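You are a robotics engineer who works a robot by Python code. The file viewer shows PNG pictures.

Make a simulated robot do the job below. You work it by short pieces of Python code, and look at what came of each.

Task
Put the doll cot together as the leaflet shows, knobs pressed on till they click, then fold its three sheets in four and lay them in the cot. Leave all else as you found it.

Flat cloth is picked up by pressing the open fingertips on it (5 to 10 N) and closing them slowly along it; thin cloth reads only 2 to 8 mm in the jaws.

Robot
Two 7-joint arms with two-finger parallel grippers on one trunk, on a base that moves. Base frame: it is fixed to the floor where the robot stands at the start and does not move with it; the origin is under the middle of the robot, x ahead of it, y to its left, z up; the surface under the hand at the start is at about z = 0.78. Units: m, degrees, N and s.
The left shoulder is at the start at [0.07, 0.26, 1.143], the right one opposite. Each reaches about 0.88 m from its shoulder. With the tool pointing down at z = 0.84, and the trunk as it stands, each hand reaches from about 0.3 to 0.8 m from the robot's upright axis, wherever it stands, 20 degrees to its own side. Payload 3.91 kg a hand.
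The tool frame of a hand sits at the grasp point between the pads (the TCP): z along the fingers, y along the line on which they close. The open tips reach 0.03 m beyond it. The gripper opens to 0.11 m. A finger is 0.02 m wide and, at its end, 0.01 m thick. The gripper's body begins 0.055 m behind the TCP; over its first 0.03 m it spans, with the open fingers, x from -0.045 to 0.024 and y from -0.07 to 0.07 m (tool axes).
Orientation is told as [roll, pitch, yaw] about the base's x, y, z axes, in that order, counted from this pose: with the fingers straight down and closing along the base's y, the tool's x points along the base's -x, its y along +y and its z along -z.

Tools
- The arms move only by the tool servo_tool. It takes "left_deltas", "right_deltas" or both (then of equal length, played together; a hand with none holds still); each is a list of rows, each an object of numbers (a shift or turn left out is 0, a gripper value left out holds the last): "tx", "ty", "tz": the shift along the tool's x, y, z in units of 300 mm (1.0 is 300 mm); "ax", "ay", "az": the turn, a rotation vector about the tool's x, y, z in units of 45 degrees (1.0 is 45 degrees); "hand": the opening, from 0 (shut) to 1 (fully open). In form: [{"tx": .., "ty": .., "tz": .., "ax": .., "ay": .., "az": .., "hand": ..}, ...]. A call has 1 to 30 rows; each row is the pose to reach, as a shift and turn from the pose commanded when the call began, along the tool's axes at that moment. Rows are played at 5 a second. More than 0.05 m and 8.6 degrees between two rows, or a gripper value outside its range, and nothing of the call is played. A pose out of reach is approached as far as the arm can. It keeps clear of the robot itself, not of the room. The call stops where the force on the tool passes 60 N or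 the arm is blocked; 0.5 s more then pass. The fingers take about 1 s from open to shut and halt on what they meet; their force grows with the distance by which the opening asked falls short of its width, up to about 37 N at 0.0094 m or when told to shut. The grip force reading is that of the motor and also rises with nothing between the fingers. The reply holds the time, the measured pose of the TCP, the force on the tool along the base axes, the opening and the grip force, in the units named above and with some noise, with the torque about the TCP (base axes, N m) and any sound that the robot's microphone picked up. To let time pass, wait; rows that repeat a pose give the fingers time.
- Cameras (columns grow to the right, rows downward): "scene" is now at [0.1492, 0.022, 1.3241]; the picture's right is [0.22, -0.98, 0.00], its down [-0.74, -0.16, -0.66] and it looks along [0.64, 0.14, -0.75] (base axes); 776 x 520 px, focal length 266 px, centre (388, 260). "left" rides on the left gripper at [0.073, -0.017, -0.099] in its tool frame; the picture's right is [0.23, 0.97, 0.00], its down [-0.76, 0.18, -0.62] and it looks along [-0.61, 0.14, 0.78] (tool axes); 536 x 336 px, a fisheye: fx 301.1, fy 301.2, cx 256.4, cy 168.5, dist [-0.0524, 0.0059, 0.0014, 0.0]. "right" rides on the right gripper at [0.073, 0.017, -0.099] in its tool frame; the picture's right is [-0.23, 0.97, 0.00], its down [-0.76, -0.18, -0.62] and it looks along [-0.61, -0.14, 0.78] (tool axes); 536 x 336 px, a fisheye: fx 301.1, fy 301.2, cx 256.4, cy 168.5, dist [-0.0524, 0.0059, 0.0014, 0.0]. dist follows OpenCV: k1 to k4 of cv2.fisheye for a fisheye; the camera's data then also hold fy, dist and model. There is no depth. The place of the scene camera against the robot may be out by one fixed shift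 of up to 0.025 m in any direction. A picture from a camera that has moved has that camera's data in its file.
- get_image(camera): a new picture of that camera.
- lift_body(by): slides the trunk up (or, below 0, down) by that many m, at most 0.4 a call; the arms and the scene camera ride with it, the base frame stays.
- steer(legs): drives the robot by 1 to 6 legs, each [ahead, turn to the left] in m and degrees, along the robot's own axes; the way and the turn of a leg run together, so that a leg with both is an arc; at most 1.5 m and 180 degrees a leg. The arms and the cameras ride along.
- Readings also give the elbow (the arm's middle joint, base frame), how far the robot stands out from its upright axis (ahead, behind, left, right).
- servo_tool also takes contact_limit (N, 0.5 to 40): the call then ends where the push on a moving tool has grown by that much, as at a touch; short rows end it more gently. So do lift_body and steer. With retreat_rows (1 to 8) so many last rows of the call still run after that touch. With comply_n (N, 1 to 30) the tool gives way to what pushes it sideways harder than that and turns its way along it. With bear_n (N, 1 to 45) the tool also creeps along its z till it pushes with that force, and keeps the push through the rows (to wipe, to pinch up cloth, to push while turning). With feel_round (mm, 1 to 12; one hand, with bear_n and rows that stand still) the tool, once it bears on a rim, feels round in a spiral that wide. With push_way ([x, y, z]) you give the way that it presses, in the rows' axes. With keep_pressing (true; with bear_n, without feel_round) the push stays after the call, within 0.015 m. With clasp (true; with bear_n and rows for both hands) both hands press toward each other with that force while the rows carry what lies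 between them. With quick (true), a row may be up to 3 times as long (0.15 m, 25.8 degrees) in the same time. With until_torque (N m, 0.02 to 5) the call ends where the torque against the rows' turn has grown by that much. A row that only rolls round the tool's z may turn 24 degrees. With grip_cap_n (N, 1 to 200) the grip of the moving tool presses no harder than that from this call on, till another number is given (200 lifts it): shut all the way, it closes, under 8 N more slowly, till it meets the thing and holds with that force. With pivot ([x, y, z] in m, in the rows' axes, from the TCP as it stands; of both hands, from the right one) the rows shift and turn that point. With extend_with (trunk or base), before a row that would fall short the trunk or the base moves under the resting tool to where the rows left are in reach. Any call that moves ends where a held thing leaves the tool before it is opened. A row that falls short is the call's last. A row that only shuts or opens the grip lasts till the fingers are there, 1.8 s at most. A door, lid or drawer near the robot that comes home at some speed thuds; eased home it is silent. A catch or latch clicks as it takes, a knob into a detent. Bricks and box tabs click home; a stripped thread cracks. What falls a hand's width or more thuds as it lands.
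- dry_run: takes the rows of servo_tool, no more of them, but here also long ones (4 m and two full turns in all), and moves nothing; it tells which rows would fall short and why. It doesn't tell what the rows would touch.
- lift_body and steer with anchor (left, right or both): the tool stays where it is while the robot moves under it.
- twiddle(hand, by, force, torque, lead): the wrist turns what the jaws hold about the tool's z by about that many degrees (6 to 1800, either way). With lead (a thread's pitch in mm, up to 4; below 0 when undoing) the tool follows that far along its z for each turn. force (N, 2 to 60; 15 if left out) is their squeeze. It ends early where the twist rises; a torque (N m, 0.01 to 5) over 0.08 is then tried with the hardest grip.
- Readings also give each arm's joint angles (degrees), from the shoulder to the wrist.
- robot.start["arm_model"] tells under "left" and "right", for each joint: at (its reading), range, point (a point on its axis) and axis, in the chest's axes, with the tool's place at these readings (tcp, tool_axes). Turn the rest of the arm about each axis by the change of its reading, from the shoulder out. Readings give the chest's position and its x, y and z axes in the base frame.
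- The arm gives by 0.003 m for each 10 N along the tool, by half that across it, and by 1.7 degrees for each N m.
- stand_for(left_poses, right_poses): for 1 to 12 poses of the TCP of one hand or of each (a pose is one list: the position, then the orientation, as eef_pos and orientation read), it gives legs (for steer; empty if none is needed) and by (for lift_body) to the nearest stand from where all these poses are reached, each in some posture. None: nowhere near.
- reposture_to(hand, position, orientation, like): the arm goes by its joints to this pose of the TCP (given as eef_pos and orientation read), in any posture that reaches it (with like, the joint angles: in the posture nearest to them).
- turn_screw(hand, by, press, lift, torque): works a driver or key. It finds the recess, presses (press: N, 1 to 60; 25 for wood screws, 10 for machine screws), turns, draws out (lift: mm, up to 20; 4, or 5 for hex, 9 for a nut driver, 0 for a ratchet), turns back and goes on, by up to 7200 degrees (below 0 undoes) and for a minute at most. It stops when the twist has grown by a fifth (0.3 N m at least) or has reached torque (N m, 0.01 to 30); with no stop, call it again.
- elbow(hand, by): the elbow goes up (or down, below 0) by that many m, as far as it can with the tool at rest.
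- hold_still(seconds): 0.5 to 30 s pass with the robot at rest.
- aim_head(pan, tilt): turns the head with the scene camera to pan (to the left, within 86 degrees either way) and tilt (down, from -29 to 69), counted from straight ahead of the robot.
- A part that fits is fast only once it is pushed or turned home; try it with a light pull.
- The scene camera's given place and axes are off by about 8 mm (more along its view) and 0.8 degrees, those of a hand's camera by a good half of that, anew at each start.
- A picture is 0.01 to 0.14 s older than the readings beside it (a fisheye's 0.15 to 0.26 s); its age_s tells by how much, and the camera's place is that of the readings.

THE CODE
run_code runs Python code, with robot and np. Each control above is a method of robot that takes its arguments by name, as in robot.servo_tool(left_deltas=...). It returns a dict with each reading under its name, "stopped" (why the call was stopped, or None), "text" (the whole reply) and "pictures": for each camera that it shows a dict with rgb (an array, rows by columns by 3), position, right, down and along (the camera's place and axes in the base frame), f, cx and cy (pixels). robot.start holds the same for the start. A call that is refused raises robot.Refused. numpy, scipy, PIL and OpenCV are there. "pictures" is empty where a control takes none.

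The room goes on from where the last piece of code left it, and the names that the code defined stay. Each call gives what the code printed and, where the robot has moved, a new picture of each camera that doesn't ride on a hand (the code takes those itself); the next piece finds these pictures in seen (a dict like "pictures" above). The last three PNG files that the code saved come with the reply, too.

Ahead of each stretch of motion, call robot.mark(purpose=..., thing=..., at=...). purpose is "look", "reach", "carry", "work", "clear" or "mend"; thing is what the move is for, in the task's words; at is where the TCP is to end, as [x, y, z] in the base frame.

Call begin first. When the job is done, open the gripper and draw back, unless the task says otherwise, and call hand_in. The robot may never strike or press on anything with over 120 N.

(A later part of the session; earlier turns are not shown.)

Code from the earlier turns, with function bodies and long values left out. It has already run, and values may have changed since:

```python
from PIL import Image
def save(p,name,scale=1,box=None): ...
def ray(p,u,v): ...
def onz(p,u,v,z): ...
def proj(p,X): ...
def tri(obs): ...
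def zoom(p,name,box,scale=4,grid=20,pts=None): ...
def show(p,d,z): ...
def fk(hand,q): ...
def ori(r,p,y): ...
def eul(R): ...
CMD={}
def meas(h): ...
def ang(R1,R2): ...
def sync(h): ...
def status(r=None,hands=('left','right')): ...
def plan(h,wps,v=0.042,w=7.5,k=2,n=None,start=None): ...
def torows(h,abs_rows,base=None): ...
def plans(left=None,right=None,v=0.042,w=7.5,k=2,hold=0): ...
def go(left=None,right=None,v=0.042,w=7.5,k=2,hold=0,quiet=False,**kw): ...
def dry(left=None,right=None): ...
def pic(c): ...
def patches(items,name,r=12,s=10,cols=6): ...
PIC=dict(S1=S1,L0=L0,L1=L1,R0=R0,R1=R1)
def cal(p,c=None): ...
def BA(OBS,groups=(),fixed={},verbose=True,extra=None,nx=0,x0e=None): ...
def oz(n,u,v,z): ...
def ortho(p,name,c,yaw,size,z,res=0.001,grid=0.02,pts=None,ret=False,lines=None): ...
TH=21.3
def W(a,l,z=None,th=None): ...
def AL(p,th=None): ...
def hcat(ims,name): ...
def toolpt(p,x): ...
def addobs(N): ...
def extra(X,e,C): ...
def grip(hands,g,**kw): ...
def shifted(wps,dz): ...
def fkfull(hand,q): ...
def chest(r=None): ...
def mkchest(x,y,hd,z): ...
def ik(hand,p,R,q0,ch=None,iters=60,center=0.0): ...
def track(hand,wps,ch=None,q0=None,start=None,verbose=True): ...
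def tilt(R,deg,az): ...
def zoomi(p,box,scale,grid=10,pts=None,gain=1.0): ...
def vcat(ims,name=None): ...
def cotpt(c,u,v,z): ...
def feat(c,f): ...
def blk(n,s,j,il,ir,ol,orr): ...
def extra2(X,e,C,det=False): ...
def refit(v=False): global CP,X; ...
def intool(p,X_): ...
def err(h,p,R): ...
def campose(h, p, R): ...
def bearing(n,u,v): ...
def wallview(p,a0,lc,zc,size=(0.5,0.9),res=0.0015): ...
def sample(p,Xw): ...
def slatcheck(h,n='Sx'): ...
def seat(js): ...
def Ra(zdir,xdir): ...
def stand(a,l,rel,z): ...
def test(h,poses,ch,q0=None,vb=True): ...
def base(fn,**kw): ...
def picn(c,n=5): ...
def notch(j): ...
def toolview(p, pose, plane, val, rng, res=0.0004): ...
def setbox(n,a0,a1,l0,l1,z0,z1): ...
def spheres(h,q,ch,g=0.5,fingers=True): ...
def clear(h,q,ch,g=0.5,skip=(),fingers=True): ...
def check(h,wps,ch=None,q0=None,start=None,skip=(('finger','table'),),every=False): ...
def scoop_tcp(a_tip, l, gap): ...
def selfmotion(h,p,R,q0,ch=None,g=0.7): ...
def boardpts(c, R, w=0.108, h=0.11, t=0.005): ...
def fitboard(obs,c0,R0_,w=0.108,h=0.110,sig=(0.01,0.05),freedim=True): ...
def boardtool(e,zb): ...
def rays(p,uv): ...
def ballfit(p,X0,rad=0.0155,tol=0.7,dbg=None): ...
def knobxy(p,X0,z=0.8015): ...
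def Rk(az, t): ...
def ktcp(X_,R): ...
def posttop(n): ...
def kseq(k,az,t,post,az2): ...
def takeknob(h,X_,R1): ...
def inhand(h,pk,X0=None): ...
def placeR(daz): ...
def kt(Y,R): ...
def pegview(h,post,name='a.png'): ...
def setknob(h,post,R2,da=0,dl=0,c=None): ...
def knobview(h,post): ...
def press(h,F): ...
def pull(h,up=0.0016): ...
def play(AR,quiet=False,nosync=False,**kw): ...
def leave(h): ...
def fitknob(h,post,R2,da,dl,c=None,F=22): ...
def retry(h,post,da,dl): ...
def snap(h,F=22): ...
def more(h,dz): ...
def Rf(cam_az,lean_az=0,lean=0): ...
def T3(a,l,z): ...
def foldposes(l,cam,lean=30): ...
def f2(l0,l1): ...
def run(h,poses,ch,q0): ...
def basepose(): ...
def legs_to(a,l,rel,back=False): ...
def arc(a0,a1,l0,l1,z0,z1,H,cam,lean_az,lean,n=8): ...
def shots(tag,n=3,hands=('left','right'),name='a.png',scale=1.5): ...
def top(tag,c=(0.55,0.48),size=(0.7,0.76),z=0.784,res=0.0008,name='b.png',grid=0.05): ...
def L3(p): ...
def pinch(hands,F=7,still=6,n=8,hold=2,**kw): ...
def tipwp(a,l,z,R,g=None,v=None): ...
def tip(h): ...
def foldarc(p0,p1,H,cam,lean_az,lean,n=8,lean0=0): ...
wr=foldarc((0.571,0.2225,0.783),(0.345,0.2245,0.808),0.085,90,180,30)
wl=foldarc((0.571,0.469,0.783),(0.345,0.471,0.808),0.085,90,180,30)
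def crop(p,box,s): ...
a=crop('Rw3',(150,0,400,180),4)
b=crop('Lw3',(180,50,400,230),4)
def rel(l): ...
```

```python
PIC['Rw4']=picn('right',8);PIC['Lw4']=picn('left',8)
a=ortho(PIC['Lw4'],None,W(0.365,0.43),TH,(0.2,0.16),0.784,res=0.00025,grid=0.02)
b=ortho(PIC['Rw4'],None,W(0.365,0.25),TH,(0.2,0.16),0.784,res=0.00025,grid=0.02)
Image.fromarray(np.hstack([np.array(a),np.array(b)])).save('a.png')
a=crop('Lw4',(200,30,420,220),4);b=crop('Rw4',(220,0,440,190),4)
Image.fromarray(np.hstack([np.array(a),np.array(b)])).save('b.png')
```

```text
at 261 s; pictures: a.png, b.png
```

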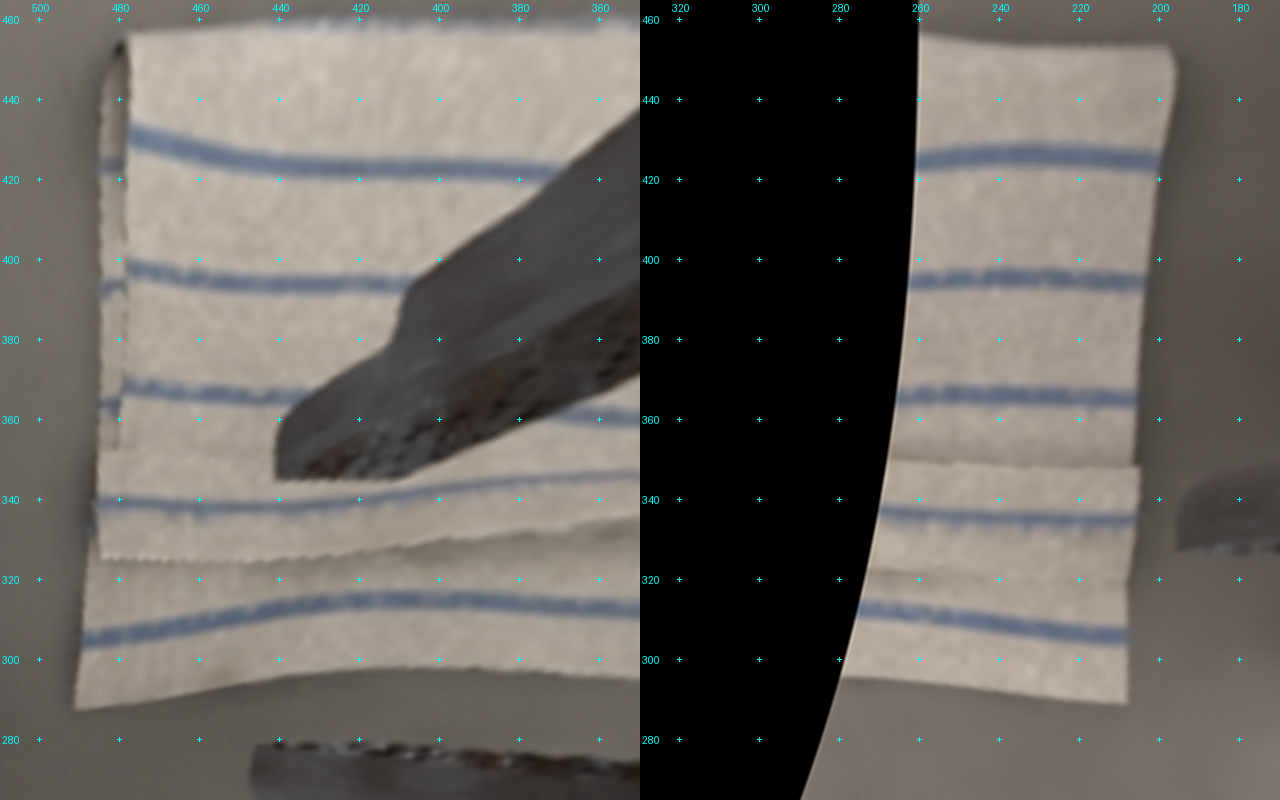

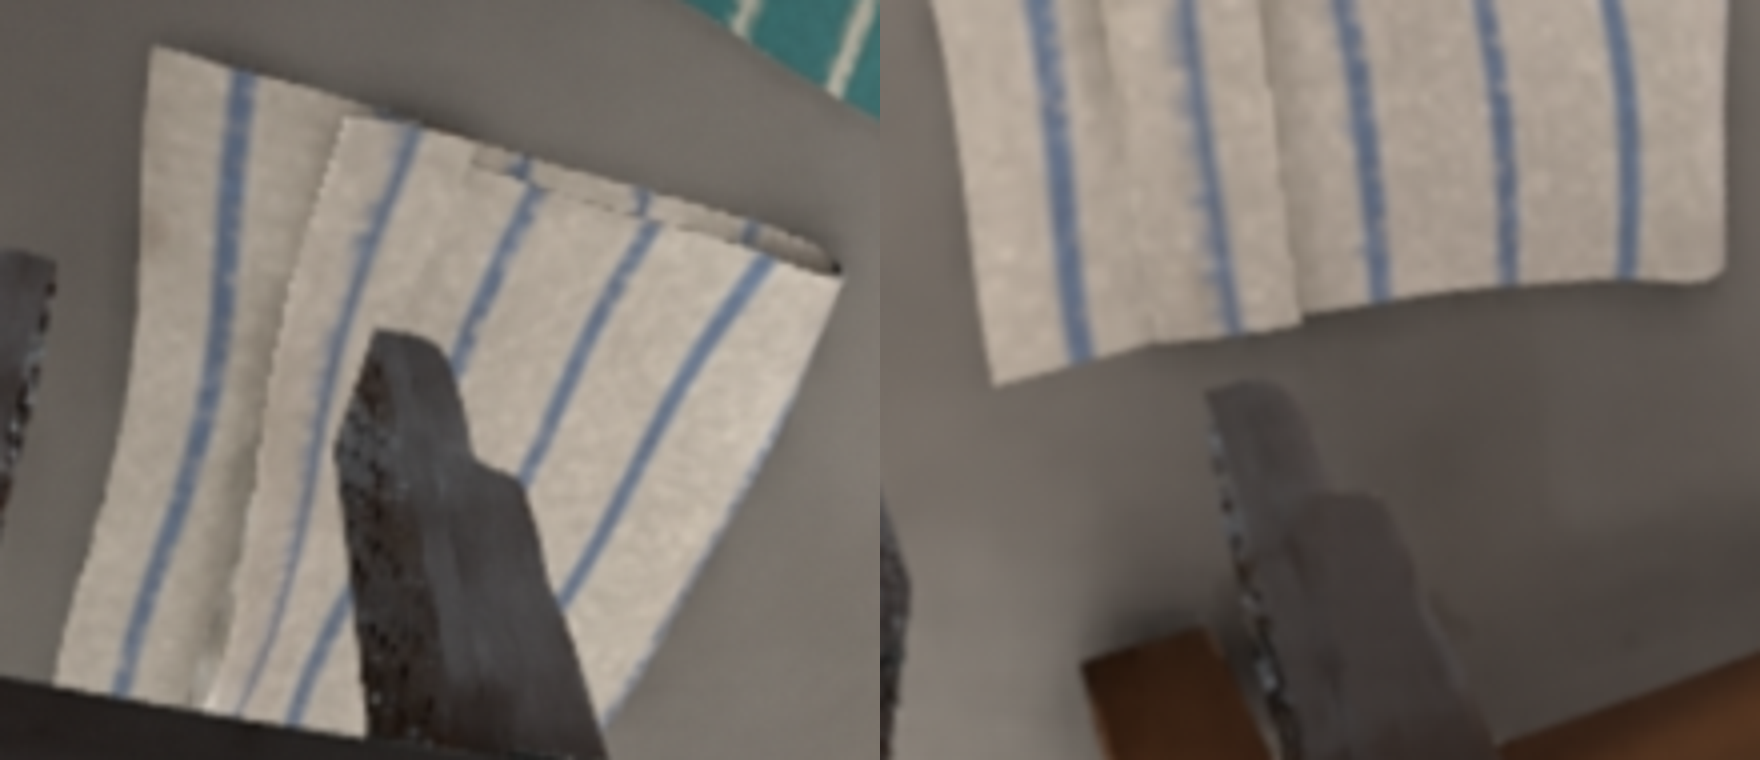

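```python
for h in('left','right'): sync(h)
robot.mark(purpose='mend',thing='white striped sheet',at=L3(T3(0.345,0.235,0.812)))
LL={'left':0.456,'right':0.234}; AC={'left':0.381,'right':0.379}
g1=0.03/0.11
go(**{h:[(T3(AC[h],LL[h],0.845),Rf(90),g1),(T3(AC[h],LL[h],0.815),Rf(90),g1,0.02)] for h in LL},quiet=True)
AR={}
for h in LL:
    p,R,g=CMD[h]; n=10
    AR[h]=[(p,R,g)]*2+[(T3(AC[h]-0.036*(i+1)/n,LL[h],p[2]),R,g1+(0.072/0.11)*(i+1)/n) for i in range(n)]
r=play(AR,bear_n=4)
print(tip('left'),tip('right'))
shots('w5',scale=1.7); top('w5',c=(0.42,0.35),size=(0.45,0.45),res=0.0006)
```

```text
t 265.8 stopped: None base [-0.2057, 0.3119, 20.8] chest z 1.2496
  left [0.1561, 0.5502, 0.8126] [0.3, -0.1, -68.6] F [1.0, -0.4, 3.4] T [-0.01, 0.02, -0.02] w 0.1018 gf 0.1 q [86.3, 8.8, -123.9, 105.0, -57.2, -12.3, 94.4] el [0.11, 0.741, 1.208]
  right [0.2356, 0.3425, 0.8123] [0.0, 0.0, -68.8] F [1.0, 0.8, 3.0] T [-0.03, 0.12, -0.02] w 0.1018 gf 0.1 q [86.1, 12.8, -123.9, 106.5, -57.2, -12.9, -89.6] el [0.322, 0.167, 1.207]
  >> left joints allow a turn about the tool's z of: [270.0, -80.0] | right joints allow a turn about the tool's z of: [270.0, -90.0]
[0.3455 0.4559 0.7826] [0.3439 0.2335 0.7823]
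at 266 s; pictures: scene, a.png, b.png
```

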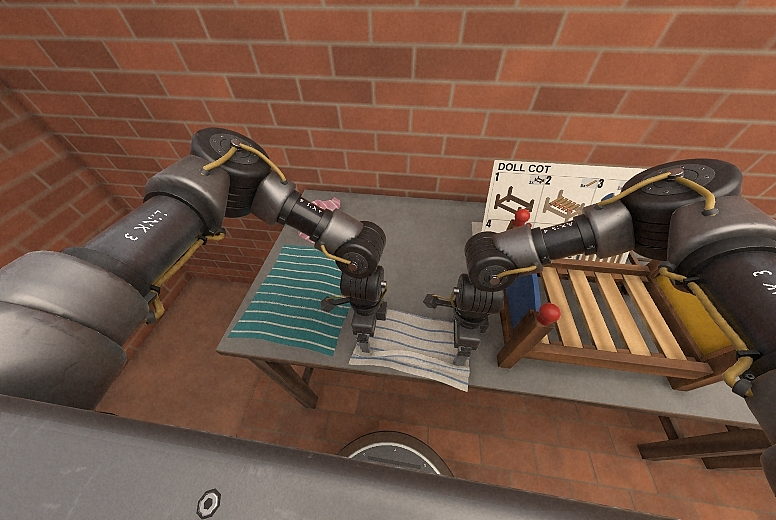

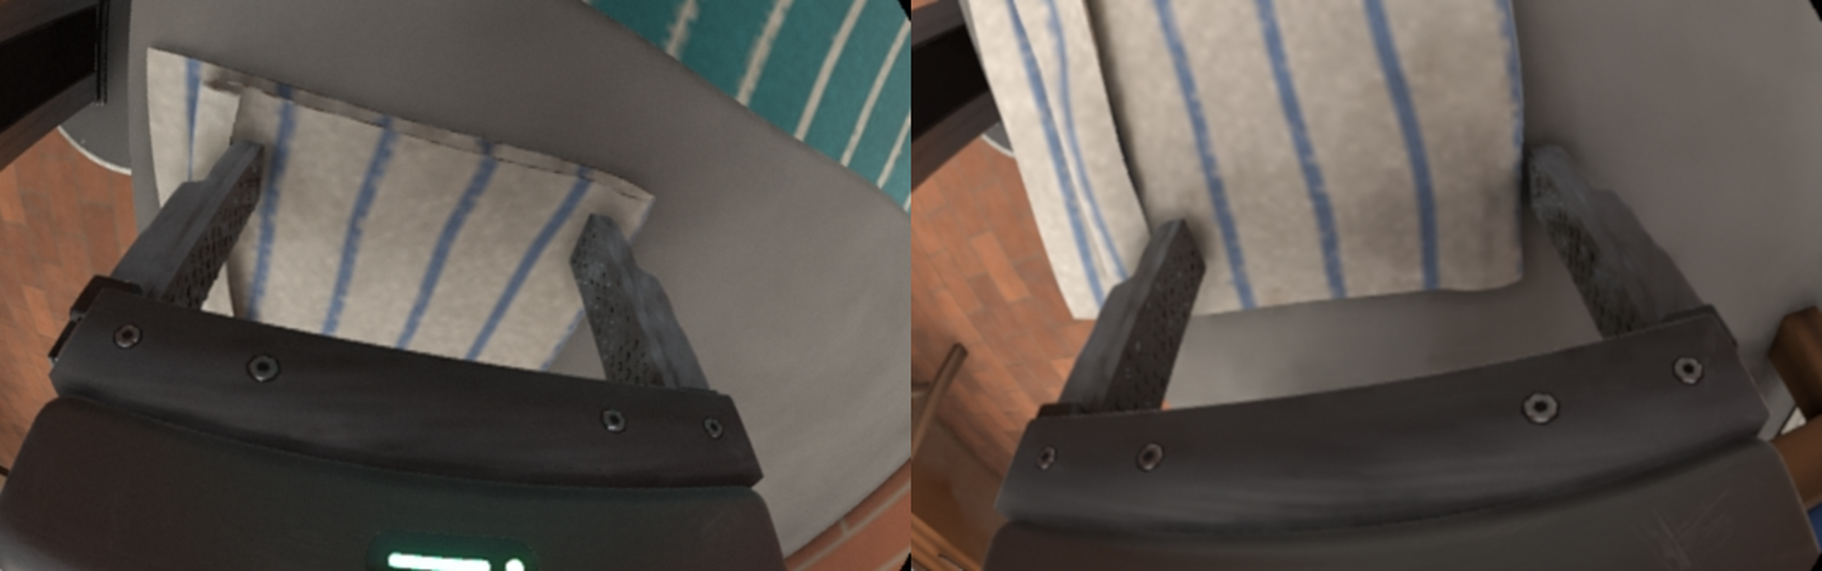

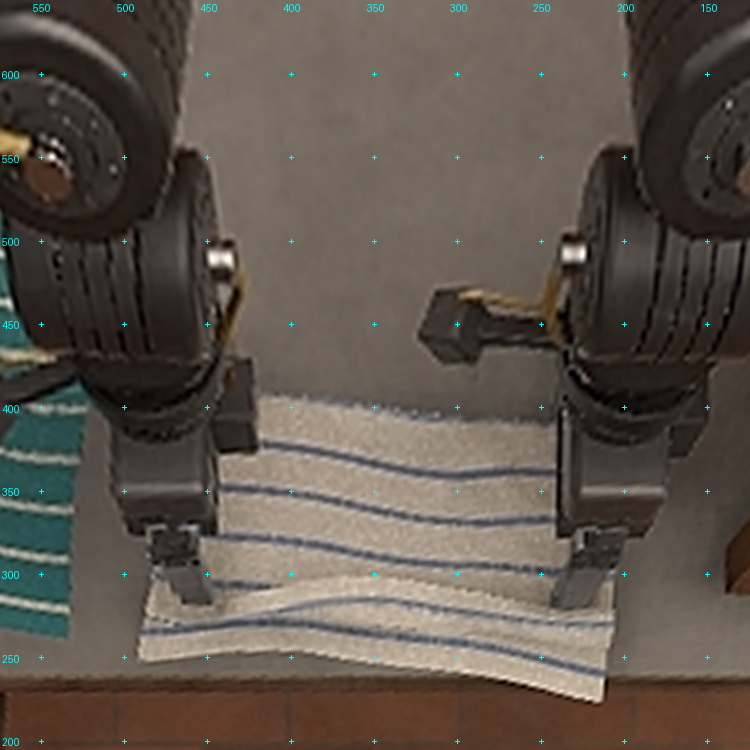

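```python
PIC['Rw5']=picn('right',8);PIC['Lw5']=picn('left',8);PIC['Sw5']=picn('scene',10)
a=crop('Lw5',(60,10,260,210),4);b=crop('Rw5',(10,0,210,200),4)
Image.fromarray(np.hstack([np.array(a),np.array(b)])).save('a.png')
crop('Sw5',(340,300,490,400),9).save('b.png')
```

```text
at 266 s; pictures: a.png, b.png
```

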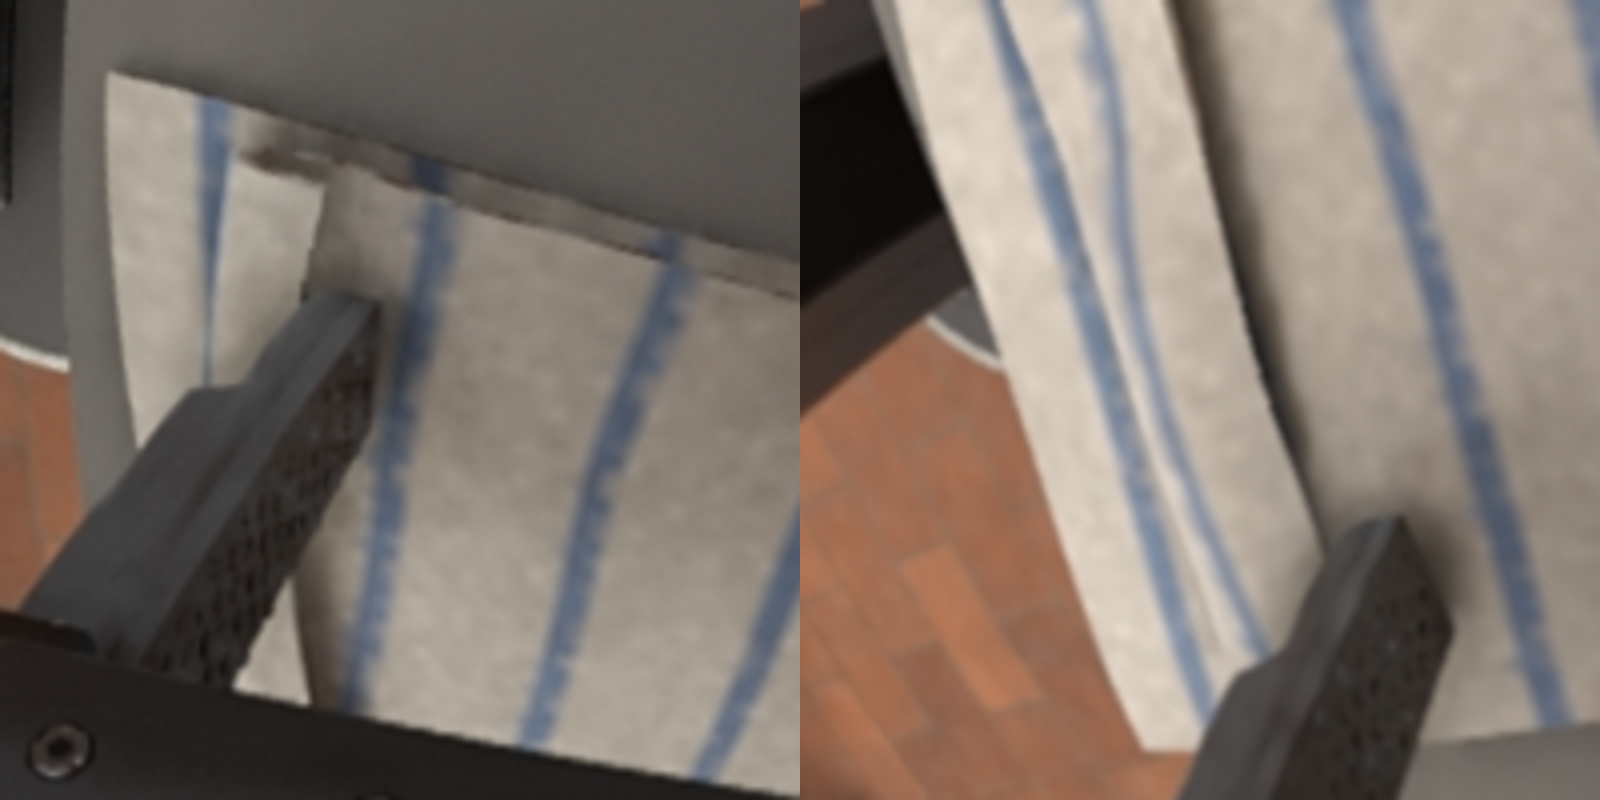

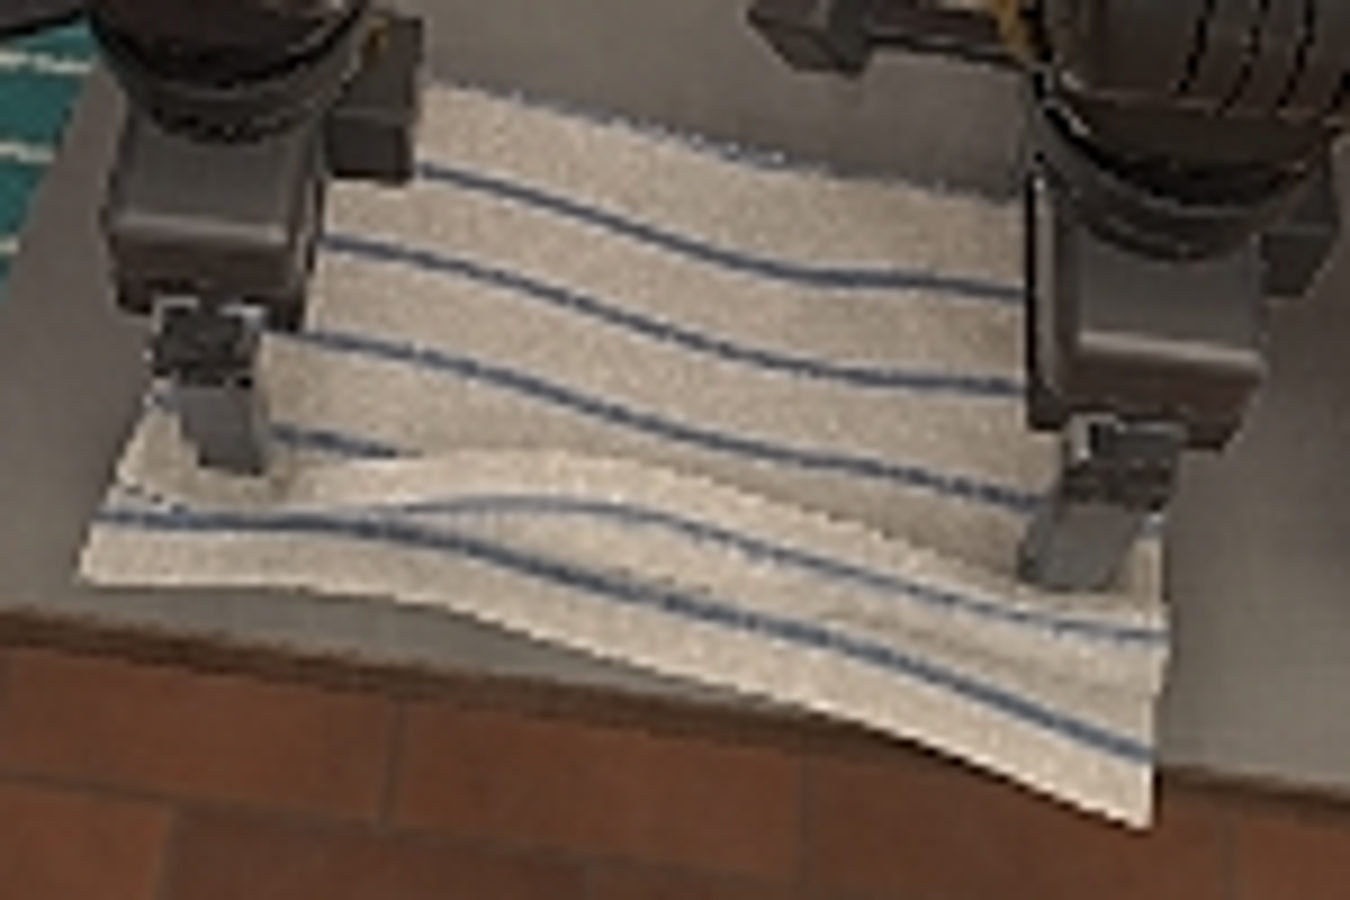

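```python
a=ortho(PIC['Lw5'],None,W(0.34,0.45),TH,(0.22,0.14),0.784,res=0.00025,grid=0.02)
b=ortho(PIC['Rw5'],None,W(0.34,0.235),TH,(0.22,0.14),0.784,res=0.00025,grid=0.02)
Image.fromarray(np.hstack([np.array(a),np.array(b)])).save('a.png')
# reach test for the in-line two-handed grip (second fold) on the table and in the cot
def pair(a,l,z,half=0.062,az=0,lean=12):
    d=np.array([np.cos(np.radians(az)),np.sin(np.radians(az))])
    Rl=Rf(az,az,lean);Rr=Rf(az+180,az+180,lean)
    return tipwp(a+d[0]*half,l+d[1]*half,z,Rl),tipwp(a-d[0]*half,l-d[1]*half,z,Rr)
def best(h,p,R,ch):
    bs=None
    for q0 in([100,35,-120,90,-50,10,0],[100,35,-120,90,-50,10,120],[100,35,-120,90,-50,10,-120],[80,0,-125,60,-60,20,-120],[80,0,-125,60,-60,20,60]):
        q,e,a,el=ik(h,p,R,q0,ch,iters=60,center=0.06);s=e+a*.004
        if bs is None or s<bs[0]-1e-3: bs=(round(float(s),3),q.round(),AL(el).round(2))
    return bs
for st,c in[((-0.078,0.365,0,1.25),(0.40,0.345)),((-0.078,0.365,0,1.25),(0.46,0.345)),((0.0,0.33,-15,1.25),(0.45,0.36)),((0.02,0.30,-40,1.25),(0.431,-0.067)),((0.02,0.30,-40,1.25),(0.431,0.09))]:
    ch=stand(*st);print(st,c)
    for z in((0.782,0.95,1.2) if c[1]>0.2 else (0.875,1.02,1.2)):
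        l_,r_=pair(*c,z);print('  ',z,best('left',*l_[:2],ch),best('right',*r_[:2],ch))
```

```text
(-0.078, 0.365, 0, 1.25) (0.4, 0.345)
   0.782 (0.0, array([  80.,  -21., -133.,   35.,  -63.,   36.,  -27.]), array([0.33, 0.47, 1.17])) (0.0, array([  85.,   -5., -124.,  104.,  -62.,  -24., -161.]), array([0.36, 0.17, 1.2 ]))
   0.95 (0.0, array([ 102.,  -13., -123.,   60.,  -68.,   39.,  -16.]), array([0.35, 0.51, 1.31])) (0.0, array([ 110.,   -4., -115.,  120.,  -64.,   -6., -149.]), array([0.35, 0.16, 1.36]))
   1.2 (0.0, array([ 134.,  -19., -142.,   59.,  -51.,   80.,   -9.]), array([0.26, 0.49, 1.48])) (0.0, array([ 143.,    4., -104.,  114.,  -62.,   32., -157.]), array([0.23, 0.11, 1.55]))
(-0.078, 0.365, 0, 1.25) (0.46, 0.345)
   0.782 (0.034, array([  80.,  -22., -146.,   27.,  -51.,   47.,  -22.]), array([0.33, 0.47, 1.16])) (0.0, array([  88.,   -5., -128.,   94.,  -54.,  -16., -171.]), array([0.37, 0.16, 1.22]))
   0.95 (0.005, array([ 101.,  -22., -146.,   40.,  -54.,   61.,  -18.]), array([0.33, 0.47, 1.29])) (0.0, array([ 110.,   -2., -119.,  109.,  -60.,   -2., -161.]), array([0.35, 0.15, 1.36]))
   1.2 (0.04, array([ 127.,  -22., -146.,   44.,  -62.,   81.,  -23.]), array([0.28, 0.47, 1.44])) (0.0, array([ 142.,    2., -114.,  104.,  -58.,   34., -167.]), array([0.23, 0.12, 1.54]))
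(0.0, 0.33, -15, 1.25) (0.45, 0.36)
   0.782 (0.0, array([  82.,   18., -114.,   83.,  -65.,    7.,  -10.]), array([0.51, 0.56, 1.18])) (0.018, array([ 63., -18., -98.,  80., -83., -36., 171.]), array([0.34, 0.12, 1.09]))
   0.95 (0.0, array([ 104.,   21., -116.,   99.,  -67.,   22.,    2.]), array([0.51, 0.58, 1.32])) (0.0, array([  99.,  -22., -100.,  101.,  -79.,   -6., -162.]), array([0.37, 0.14, 1.3 ]))
   1.2 (0.0, array([ 137.,   15., -124.,   93.,  -71.,   56.,   -5.]), array([0.41, 0.57, 1.51])) (0.0, array([ 147.,  -15., -102.,   99.,  -53.,   38., -161.]), array([0.22, 0.13, 1.55]))
(0.02, 0.3, -40, 1.25) (0.431, -0.067)
   0.875 (0.0, array([  90.,   -7., -120.,   46.,  -66.,   32.,    8.]), array([0.48, 0.16, 1.23])) (0.0, array([  88.,   14., -105.,  103.,  -67.,  -14.,  137.]), array([ 0.15, -0.23,  1.23]))
   1.02 (0.0, array([ 108.,   -5., -122.,   56.,  -67.,   45.,   15.]), array([0.48, 0.18, 1.35])) (0.0, array([ 109.,   14., -105.,  110.,  -68.,    4.,  146.]), array([ 0.14, -0.22,  1.36]))
   1.2 (0.0, array([ 129.,  -12., -143.,   52.,  -52.,   78.,   23.]), array([0.41, 0.19, 1.46])) (0.0, array([ 131.,   14., -103.,  102.,  -70.,   29.,  142.]), array([ 0.09, -0.18,  1.49]))
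(0.02, 0.3, -40, 1.25) (0.431, 0.09)
   0.875 (0.0, array([  92.,   22., -112.,   94.,  -64.,   12.,   22.]), array([0.59, 0.31, 1.25])) (0.0, array([  88.,   -7., -106.,  106.,  -71.,  -18.,  162.]), array([ 0.24, -0.12,  1.23]))
   1.02 (0.0, array([ 111.,   23., -113.,  101.,  -66.,   27.,   29.]), array([0.58, 0.33, 1.37])) (0.0, array([ 111.,   -6., -100.,  114.,  -68.,    2.,  171.]), array([ 0.22, -0.12,  1.38]))
   1.2 (0.0, array([ 134.,   18., -119.,   92.,  -69.,   52.,   24.]), array([0.51, 0.35, 1.5 ])) (0.0, array([133.,  -1., -92., 106., -69.,  29., 165.]), array([ 0.14, -0.09,  1.51]))
at 266 s; pictures: a.png
```

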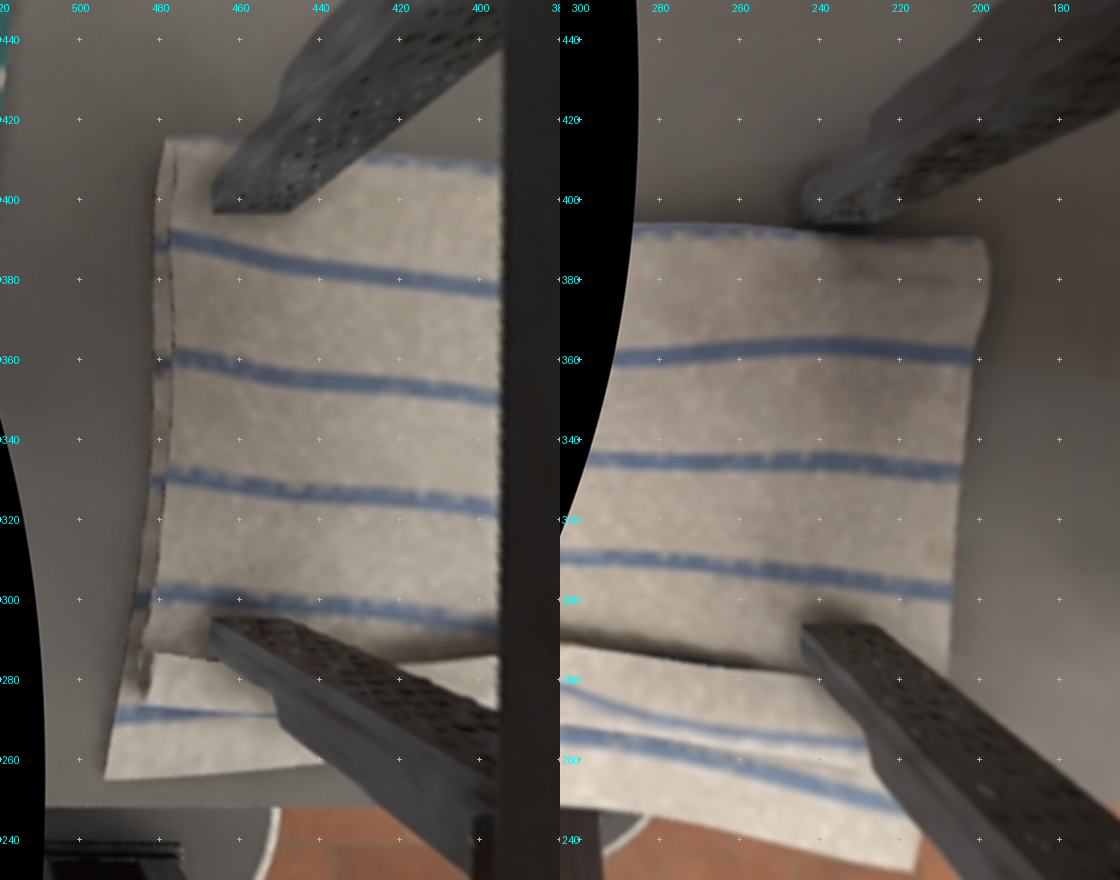

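```python
robot.mark(purpose='mend',thing='white striped sheet',at=L3(T3(0.369,0.217,0.812)))
g2=0.028/0.11
TG={'left':(0.393,0.461),'right':(0.369,0.217)}
W_={}
for h in TG:
    q=AL(CMD[h][0])
    W_[h]=[(T3(q[0],q[1],0.826),Rf(90),None,0.012),(T3(*TG[h],0.828),Rf(90),g2),(T3(*TG[h],0.8145),Rf(90),g2,0.012)]
go(**W_,k=1,quiet=True)
r=pinch(['left','right'],still=2,n=6,hold=1)
shots('w6',scale=1.7)
```

```text
t 271.2 stopped: None base [-0.2057, 0.3119, 20.8] chest z 1.2554
  left [0.1984, 0.5705, 0.8139] [0.0, -0.3, -68.8] F [1.9, -2.5, 7.0] T [-0.03, -0.03, -0.01] w 0.0097 gf 32.0 q [86.3, 9.1, -123.9, 94.9, -55.6, -6.3, 85.5] el [0.109, 0.742, 1.214]
  right [0.2635, 0.3357, 0.8126] [-0.1, 0.1, -68.5] F [-1.6, 0.3, 7.1] T [-0.01, 0.04, -0.01] w 0.0 gf 29.2 q [86.0, 14.9, -124.3, 102.0, -55.9, -10.5, -95.9] el [0.324, 0.153, 1.212]
  >> left joints allow a turn about the tool's z of: [260.0, -90.0] | right joints allow a turn about the tool's z of: [270.0, -80.0]
at 271 s; pictures: scene, a.png
```

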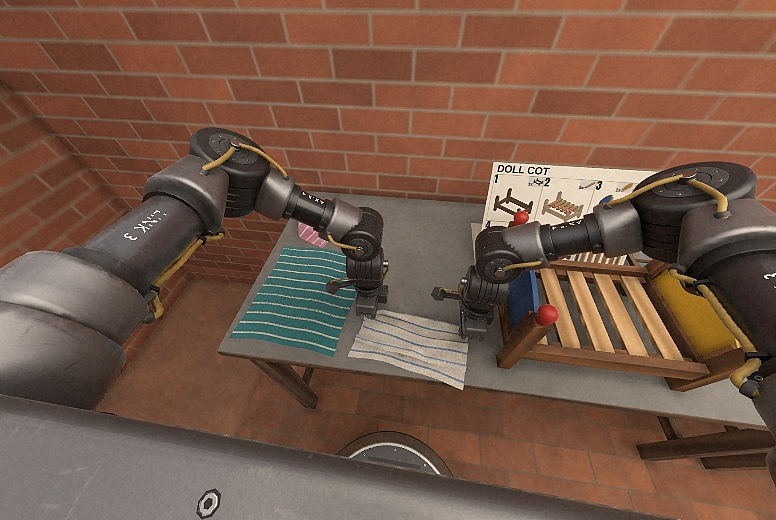

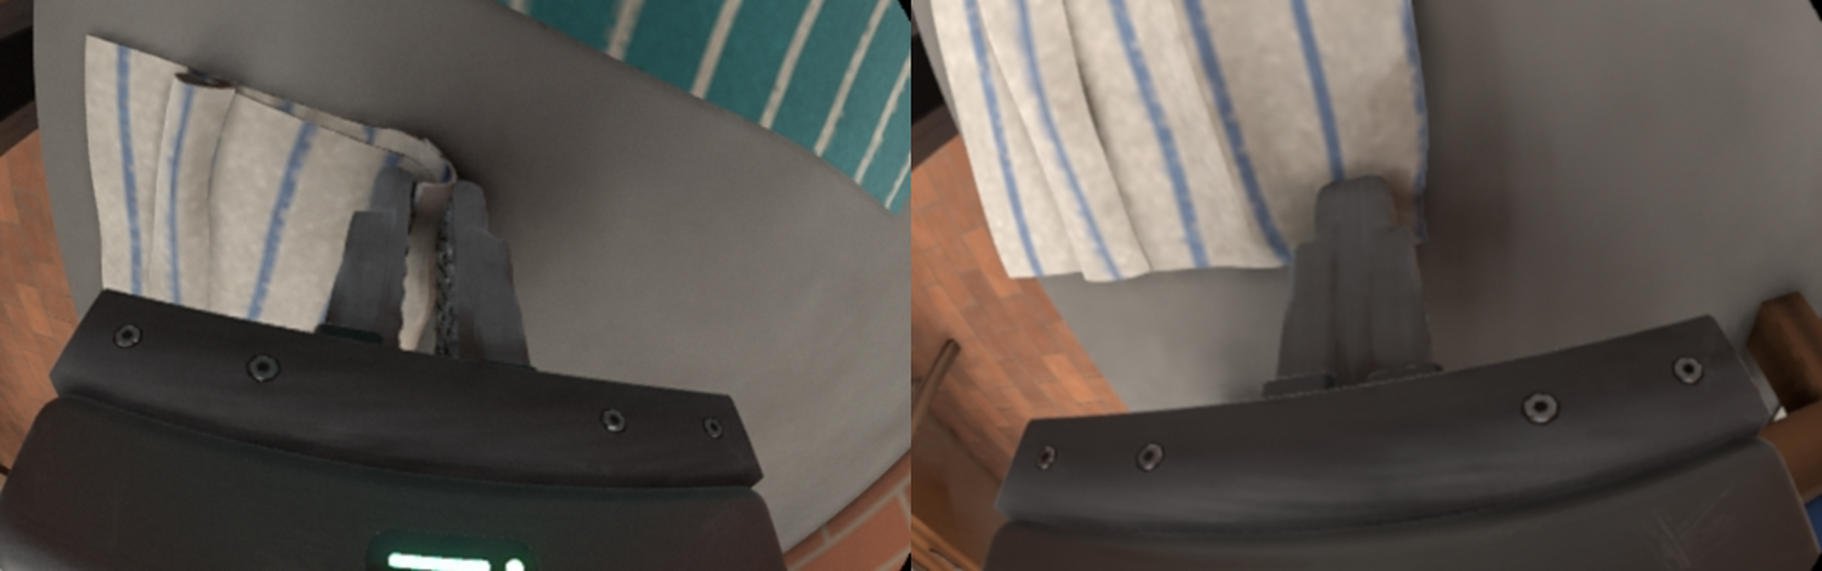

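```python
PIC['Rw6']=picn('right',8);PIC['Lw6']=picn('left',8)
a=ortho(PIC['Lw6'],None,W(0.34,0.45),TH,(0.22,0.14),0.784,res=0.00025,grid=0.02)
b=ortho(PIC['Rw6'],None,W(0.34,0.235),TH,(0.22,0.14),0.784,res=0.00025,grid=0.02)
Image.fromarray(np.hstack([np.array(a),np.array(b)])).save('a.png')
top('w6',c=(0.36,0.35),size=(0.3,0.4),res=0.0004)
crop('Lw6',(40,10,320,210),5).save('c.png')
```

```text
at 271 s; pictures: a.png, b.png, c.png
```

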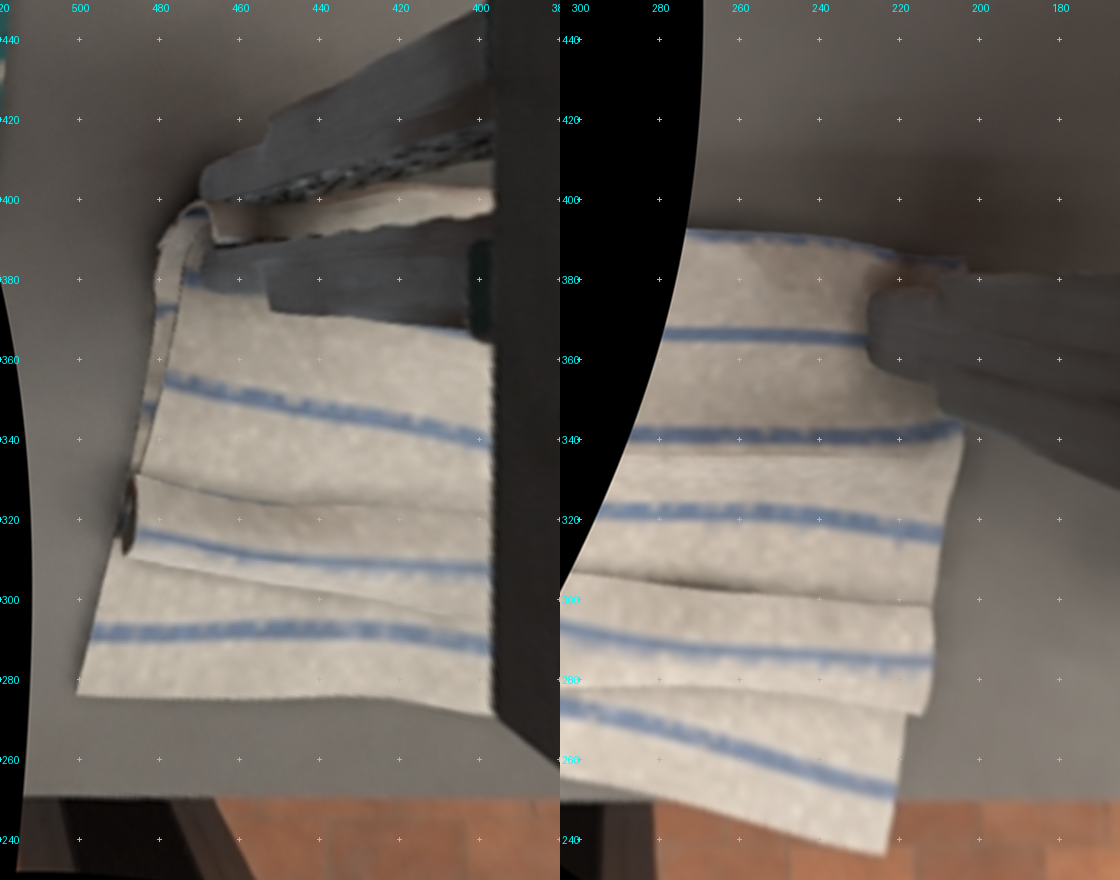

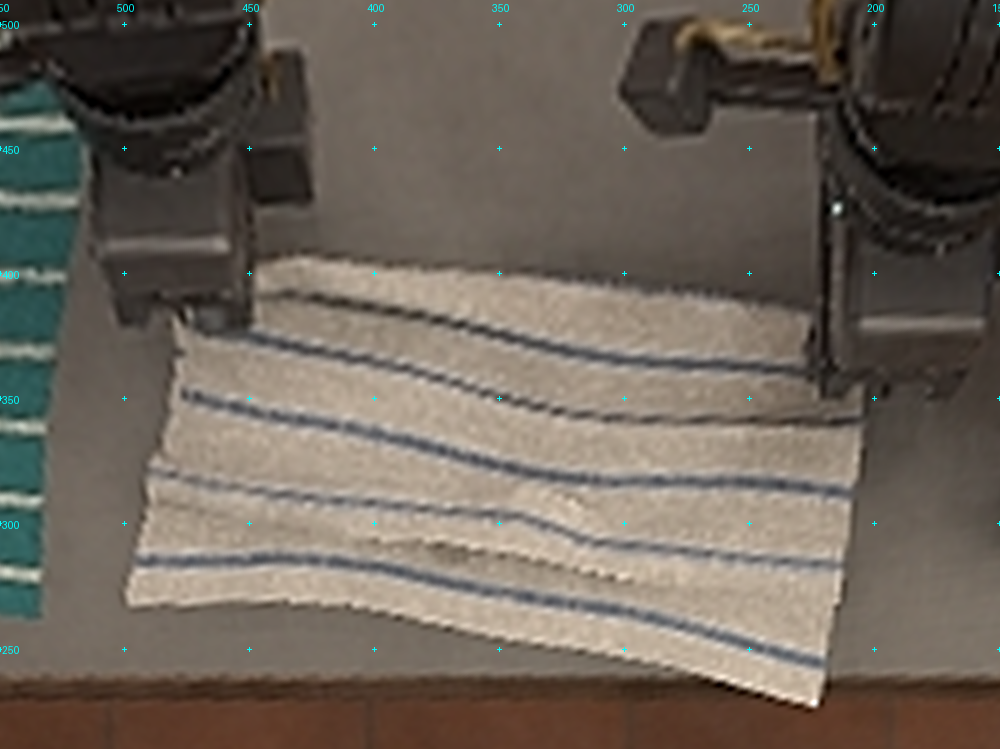

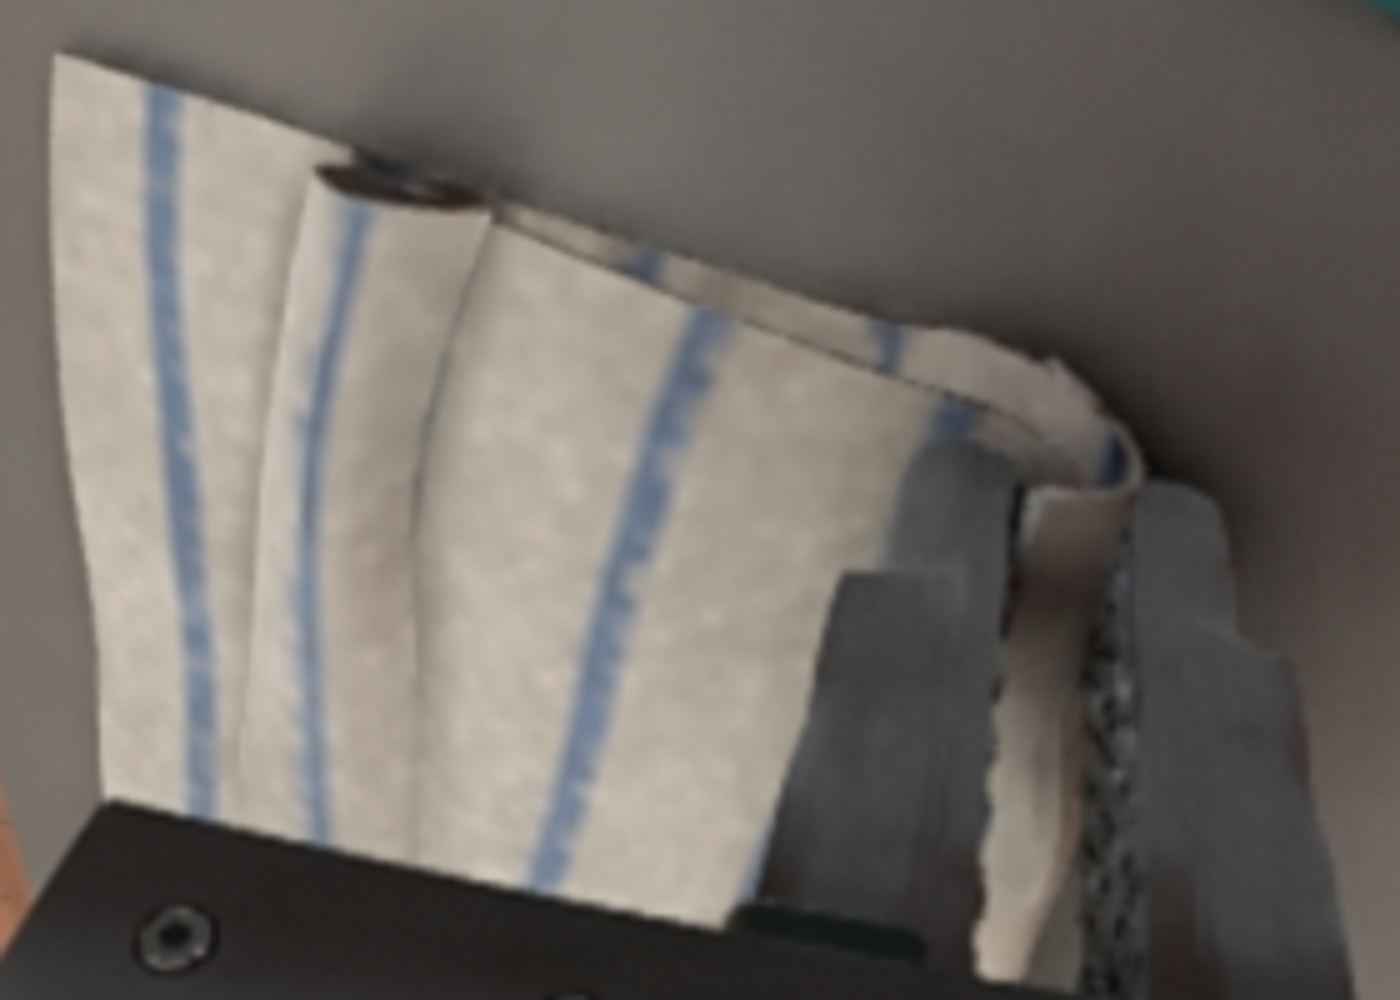

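```python
robot.mark(purpose='mend',thing='white striped sheet',at=L3(T3(0.368,0.219,0.812)))
g3=0.044/0.11; Rt=Rf(90,0,2.5)
q=tip('right')
go(right=[tipwp(q[0],q[1],0.80,Rt,0.0,0.009),tipwp(0.368,0.219,0.803,Rt,g3,0.002),tipwp(0.368,0.219,0.7845,Rt,g3,0.008)],k=0,quiet=True)
r=pinch(['right'],still=2,n=7,hold=1)
shots('w7',scale=1.7)
```

```text
t 281.7 stopped: None base [-0.2057, 0.3119, 20.8] chest z 1.2553
  right [0.2648, 0.3383, 0.8124] [-2.1, -0.3, -69.0] F [-0.2, -0.6, 5.2] T [0.02, -0.02, -0.01] w 0.0086 gf 36.4 q [85.8, 14.3, -123.7, 99.9, -56.8, -7.6, -96.4] el [0.324, 0.157, 1.211]
  >> right joints allow a turn about the tool's z of: [270.0, -80.0]
at 282 s; pictures: scene, a.png
```

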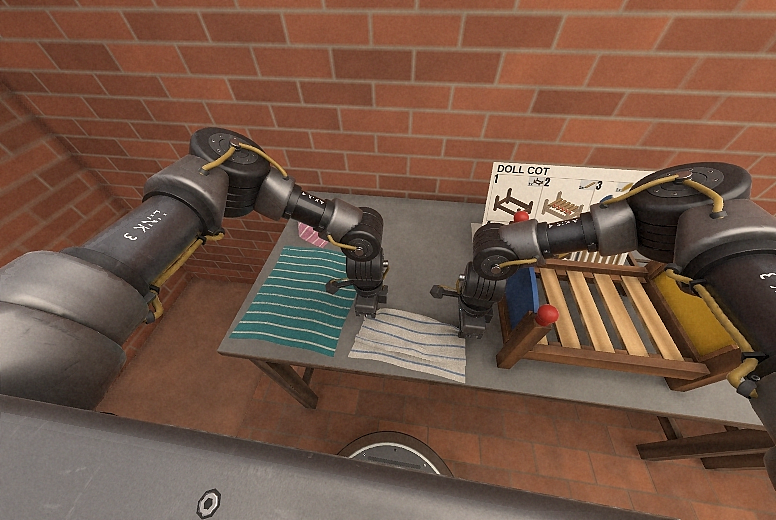

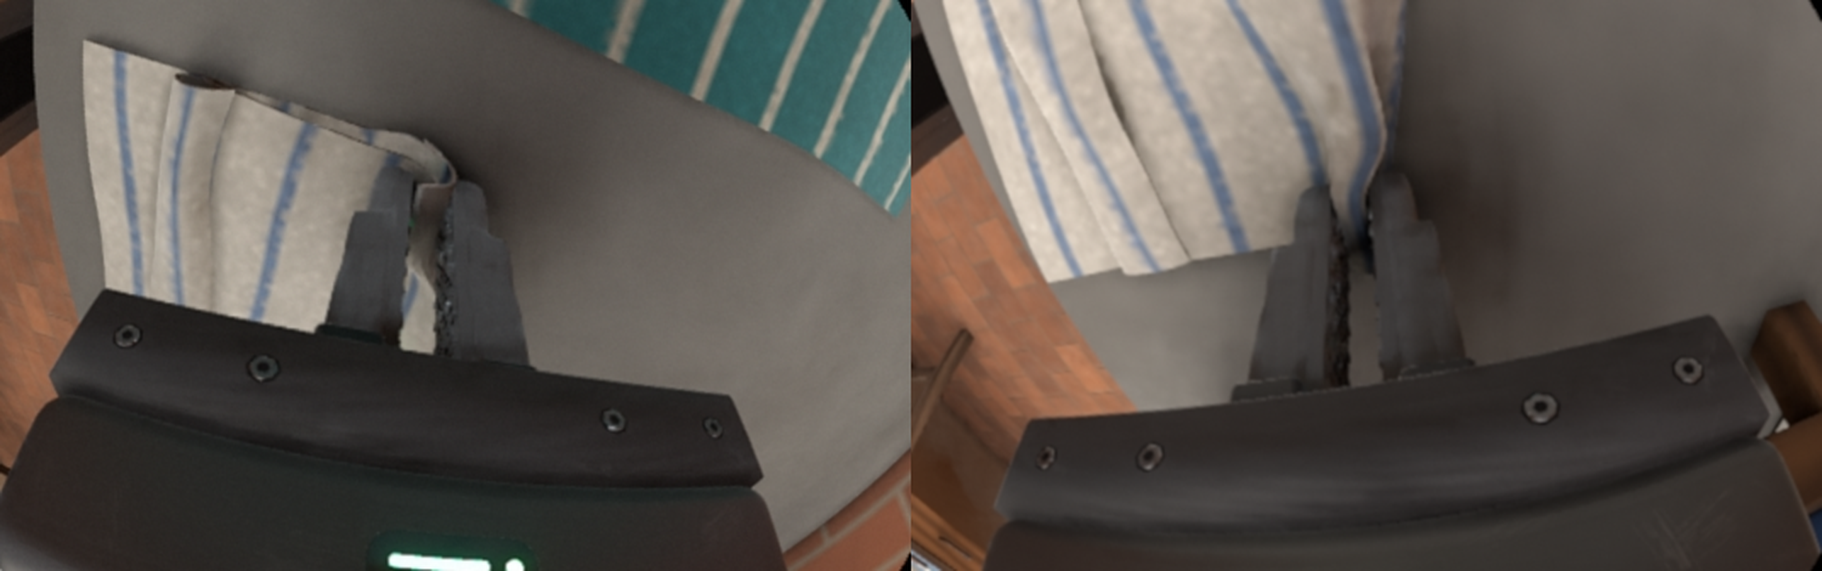

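```python
robot.mark(purpose='mend',thing='white striped sheet',at=L3(T3(0.36,0.218,0.99)))
print(tip('left'),tip('right'))
go(left=[tipwp(0.385,0.4615,0.84,Rf(90)),tipwp(0.36,0.462,0.96,Rf(90))],right=[tipwp(0.368,0.2195,0.84,Rf(90)),tipwp(0.36,0.2195,0.96,Rf(90))],v=0.03,hold=2)
shots('w8',scale=1.7); PIC['Sw8']=picn('scene',8); crop('Sw8',(320,260,520,400),6).save('b.png')
```

```text
[0.3921 0.46   0.7839] [0.3685 0.2189 0.7824]
t 283.8 stopped: None base [-0.2057, 0.3119, 20.8] chest z 1.2532
  left [0.1685, 0.5615, 0.9874] [-0.2, 0.5, -68.8] F [0.1, -0.2, -0.5] T [0.0, 0.0, 0.0] w 0.0094 gf 29.3 q [106.2, 13.3, -113.2, 116.8, -66.3, 6.0, 102.0] el [0.088, 0.761, 1.346]
  right [0.2568, 0.3348, 0.9877] [-0.3, 0.0, -68.8] F [-0.4, 0.0, -0.4] T [0.04, -0.06, -0.02] w 0.0082 gf 37.0 q [106.1, 19.0, -113.5, 119.0, -66.9, 5.1, -82.8] el [0.32, 0.126, 1.343]
  >> left joints allow a turn about the tool's z of: [280.0, -70.0] | right joints allow a turn about the tool's z of: [250.0, -90.0]
at 285 s; pictures: scene, a.png, b.png
```

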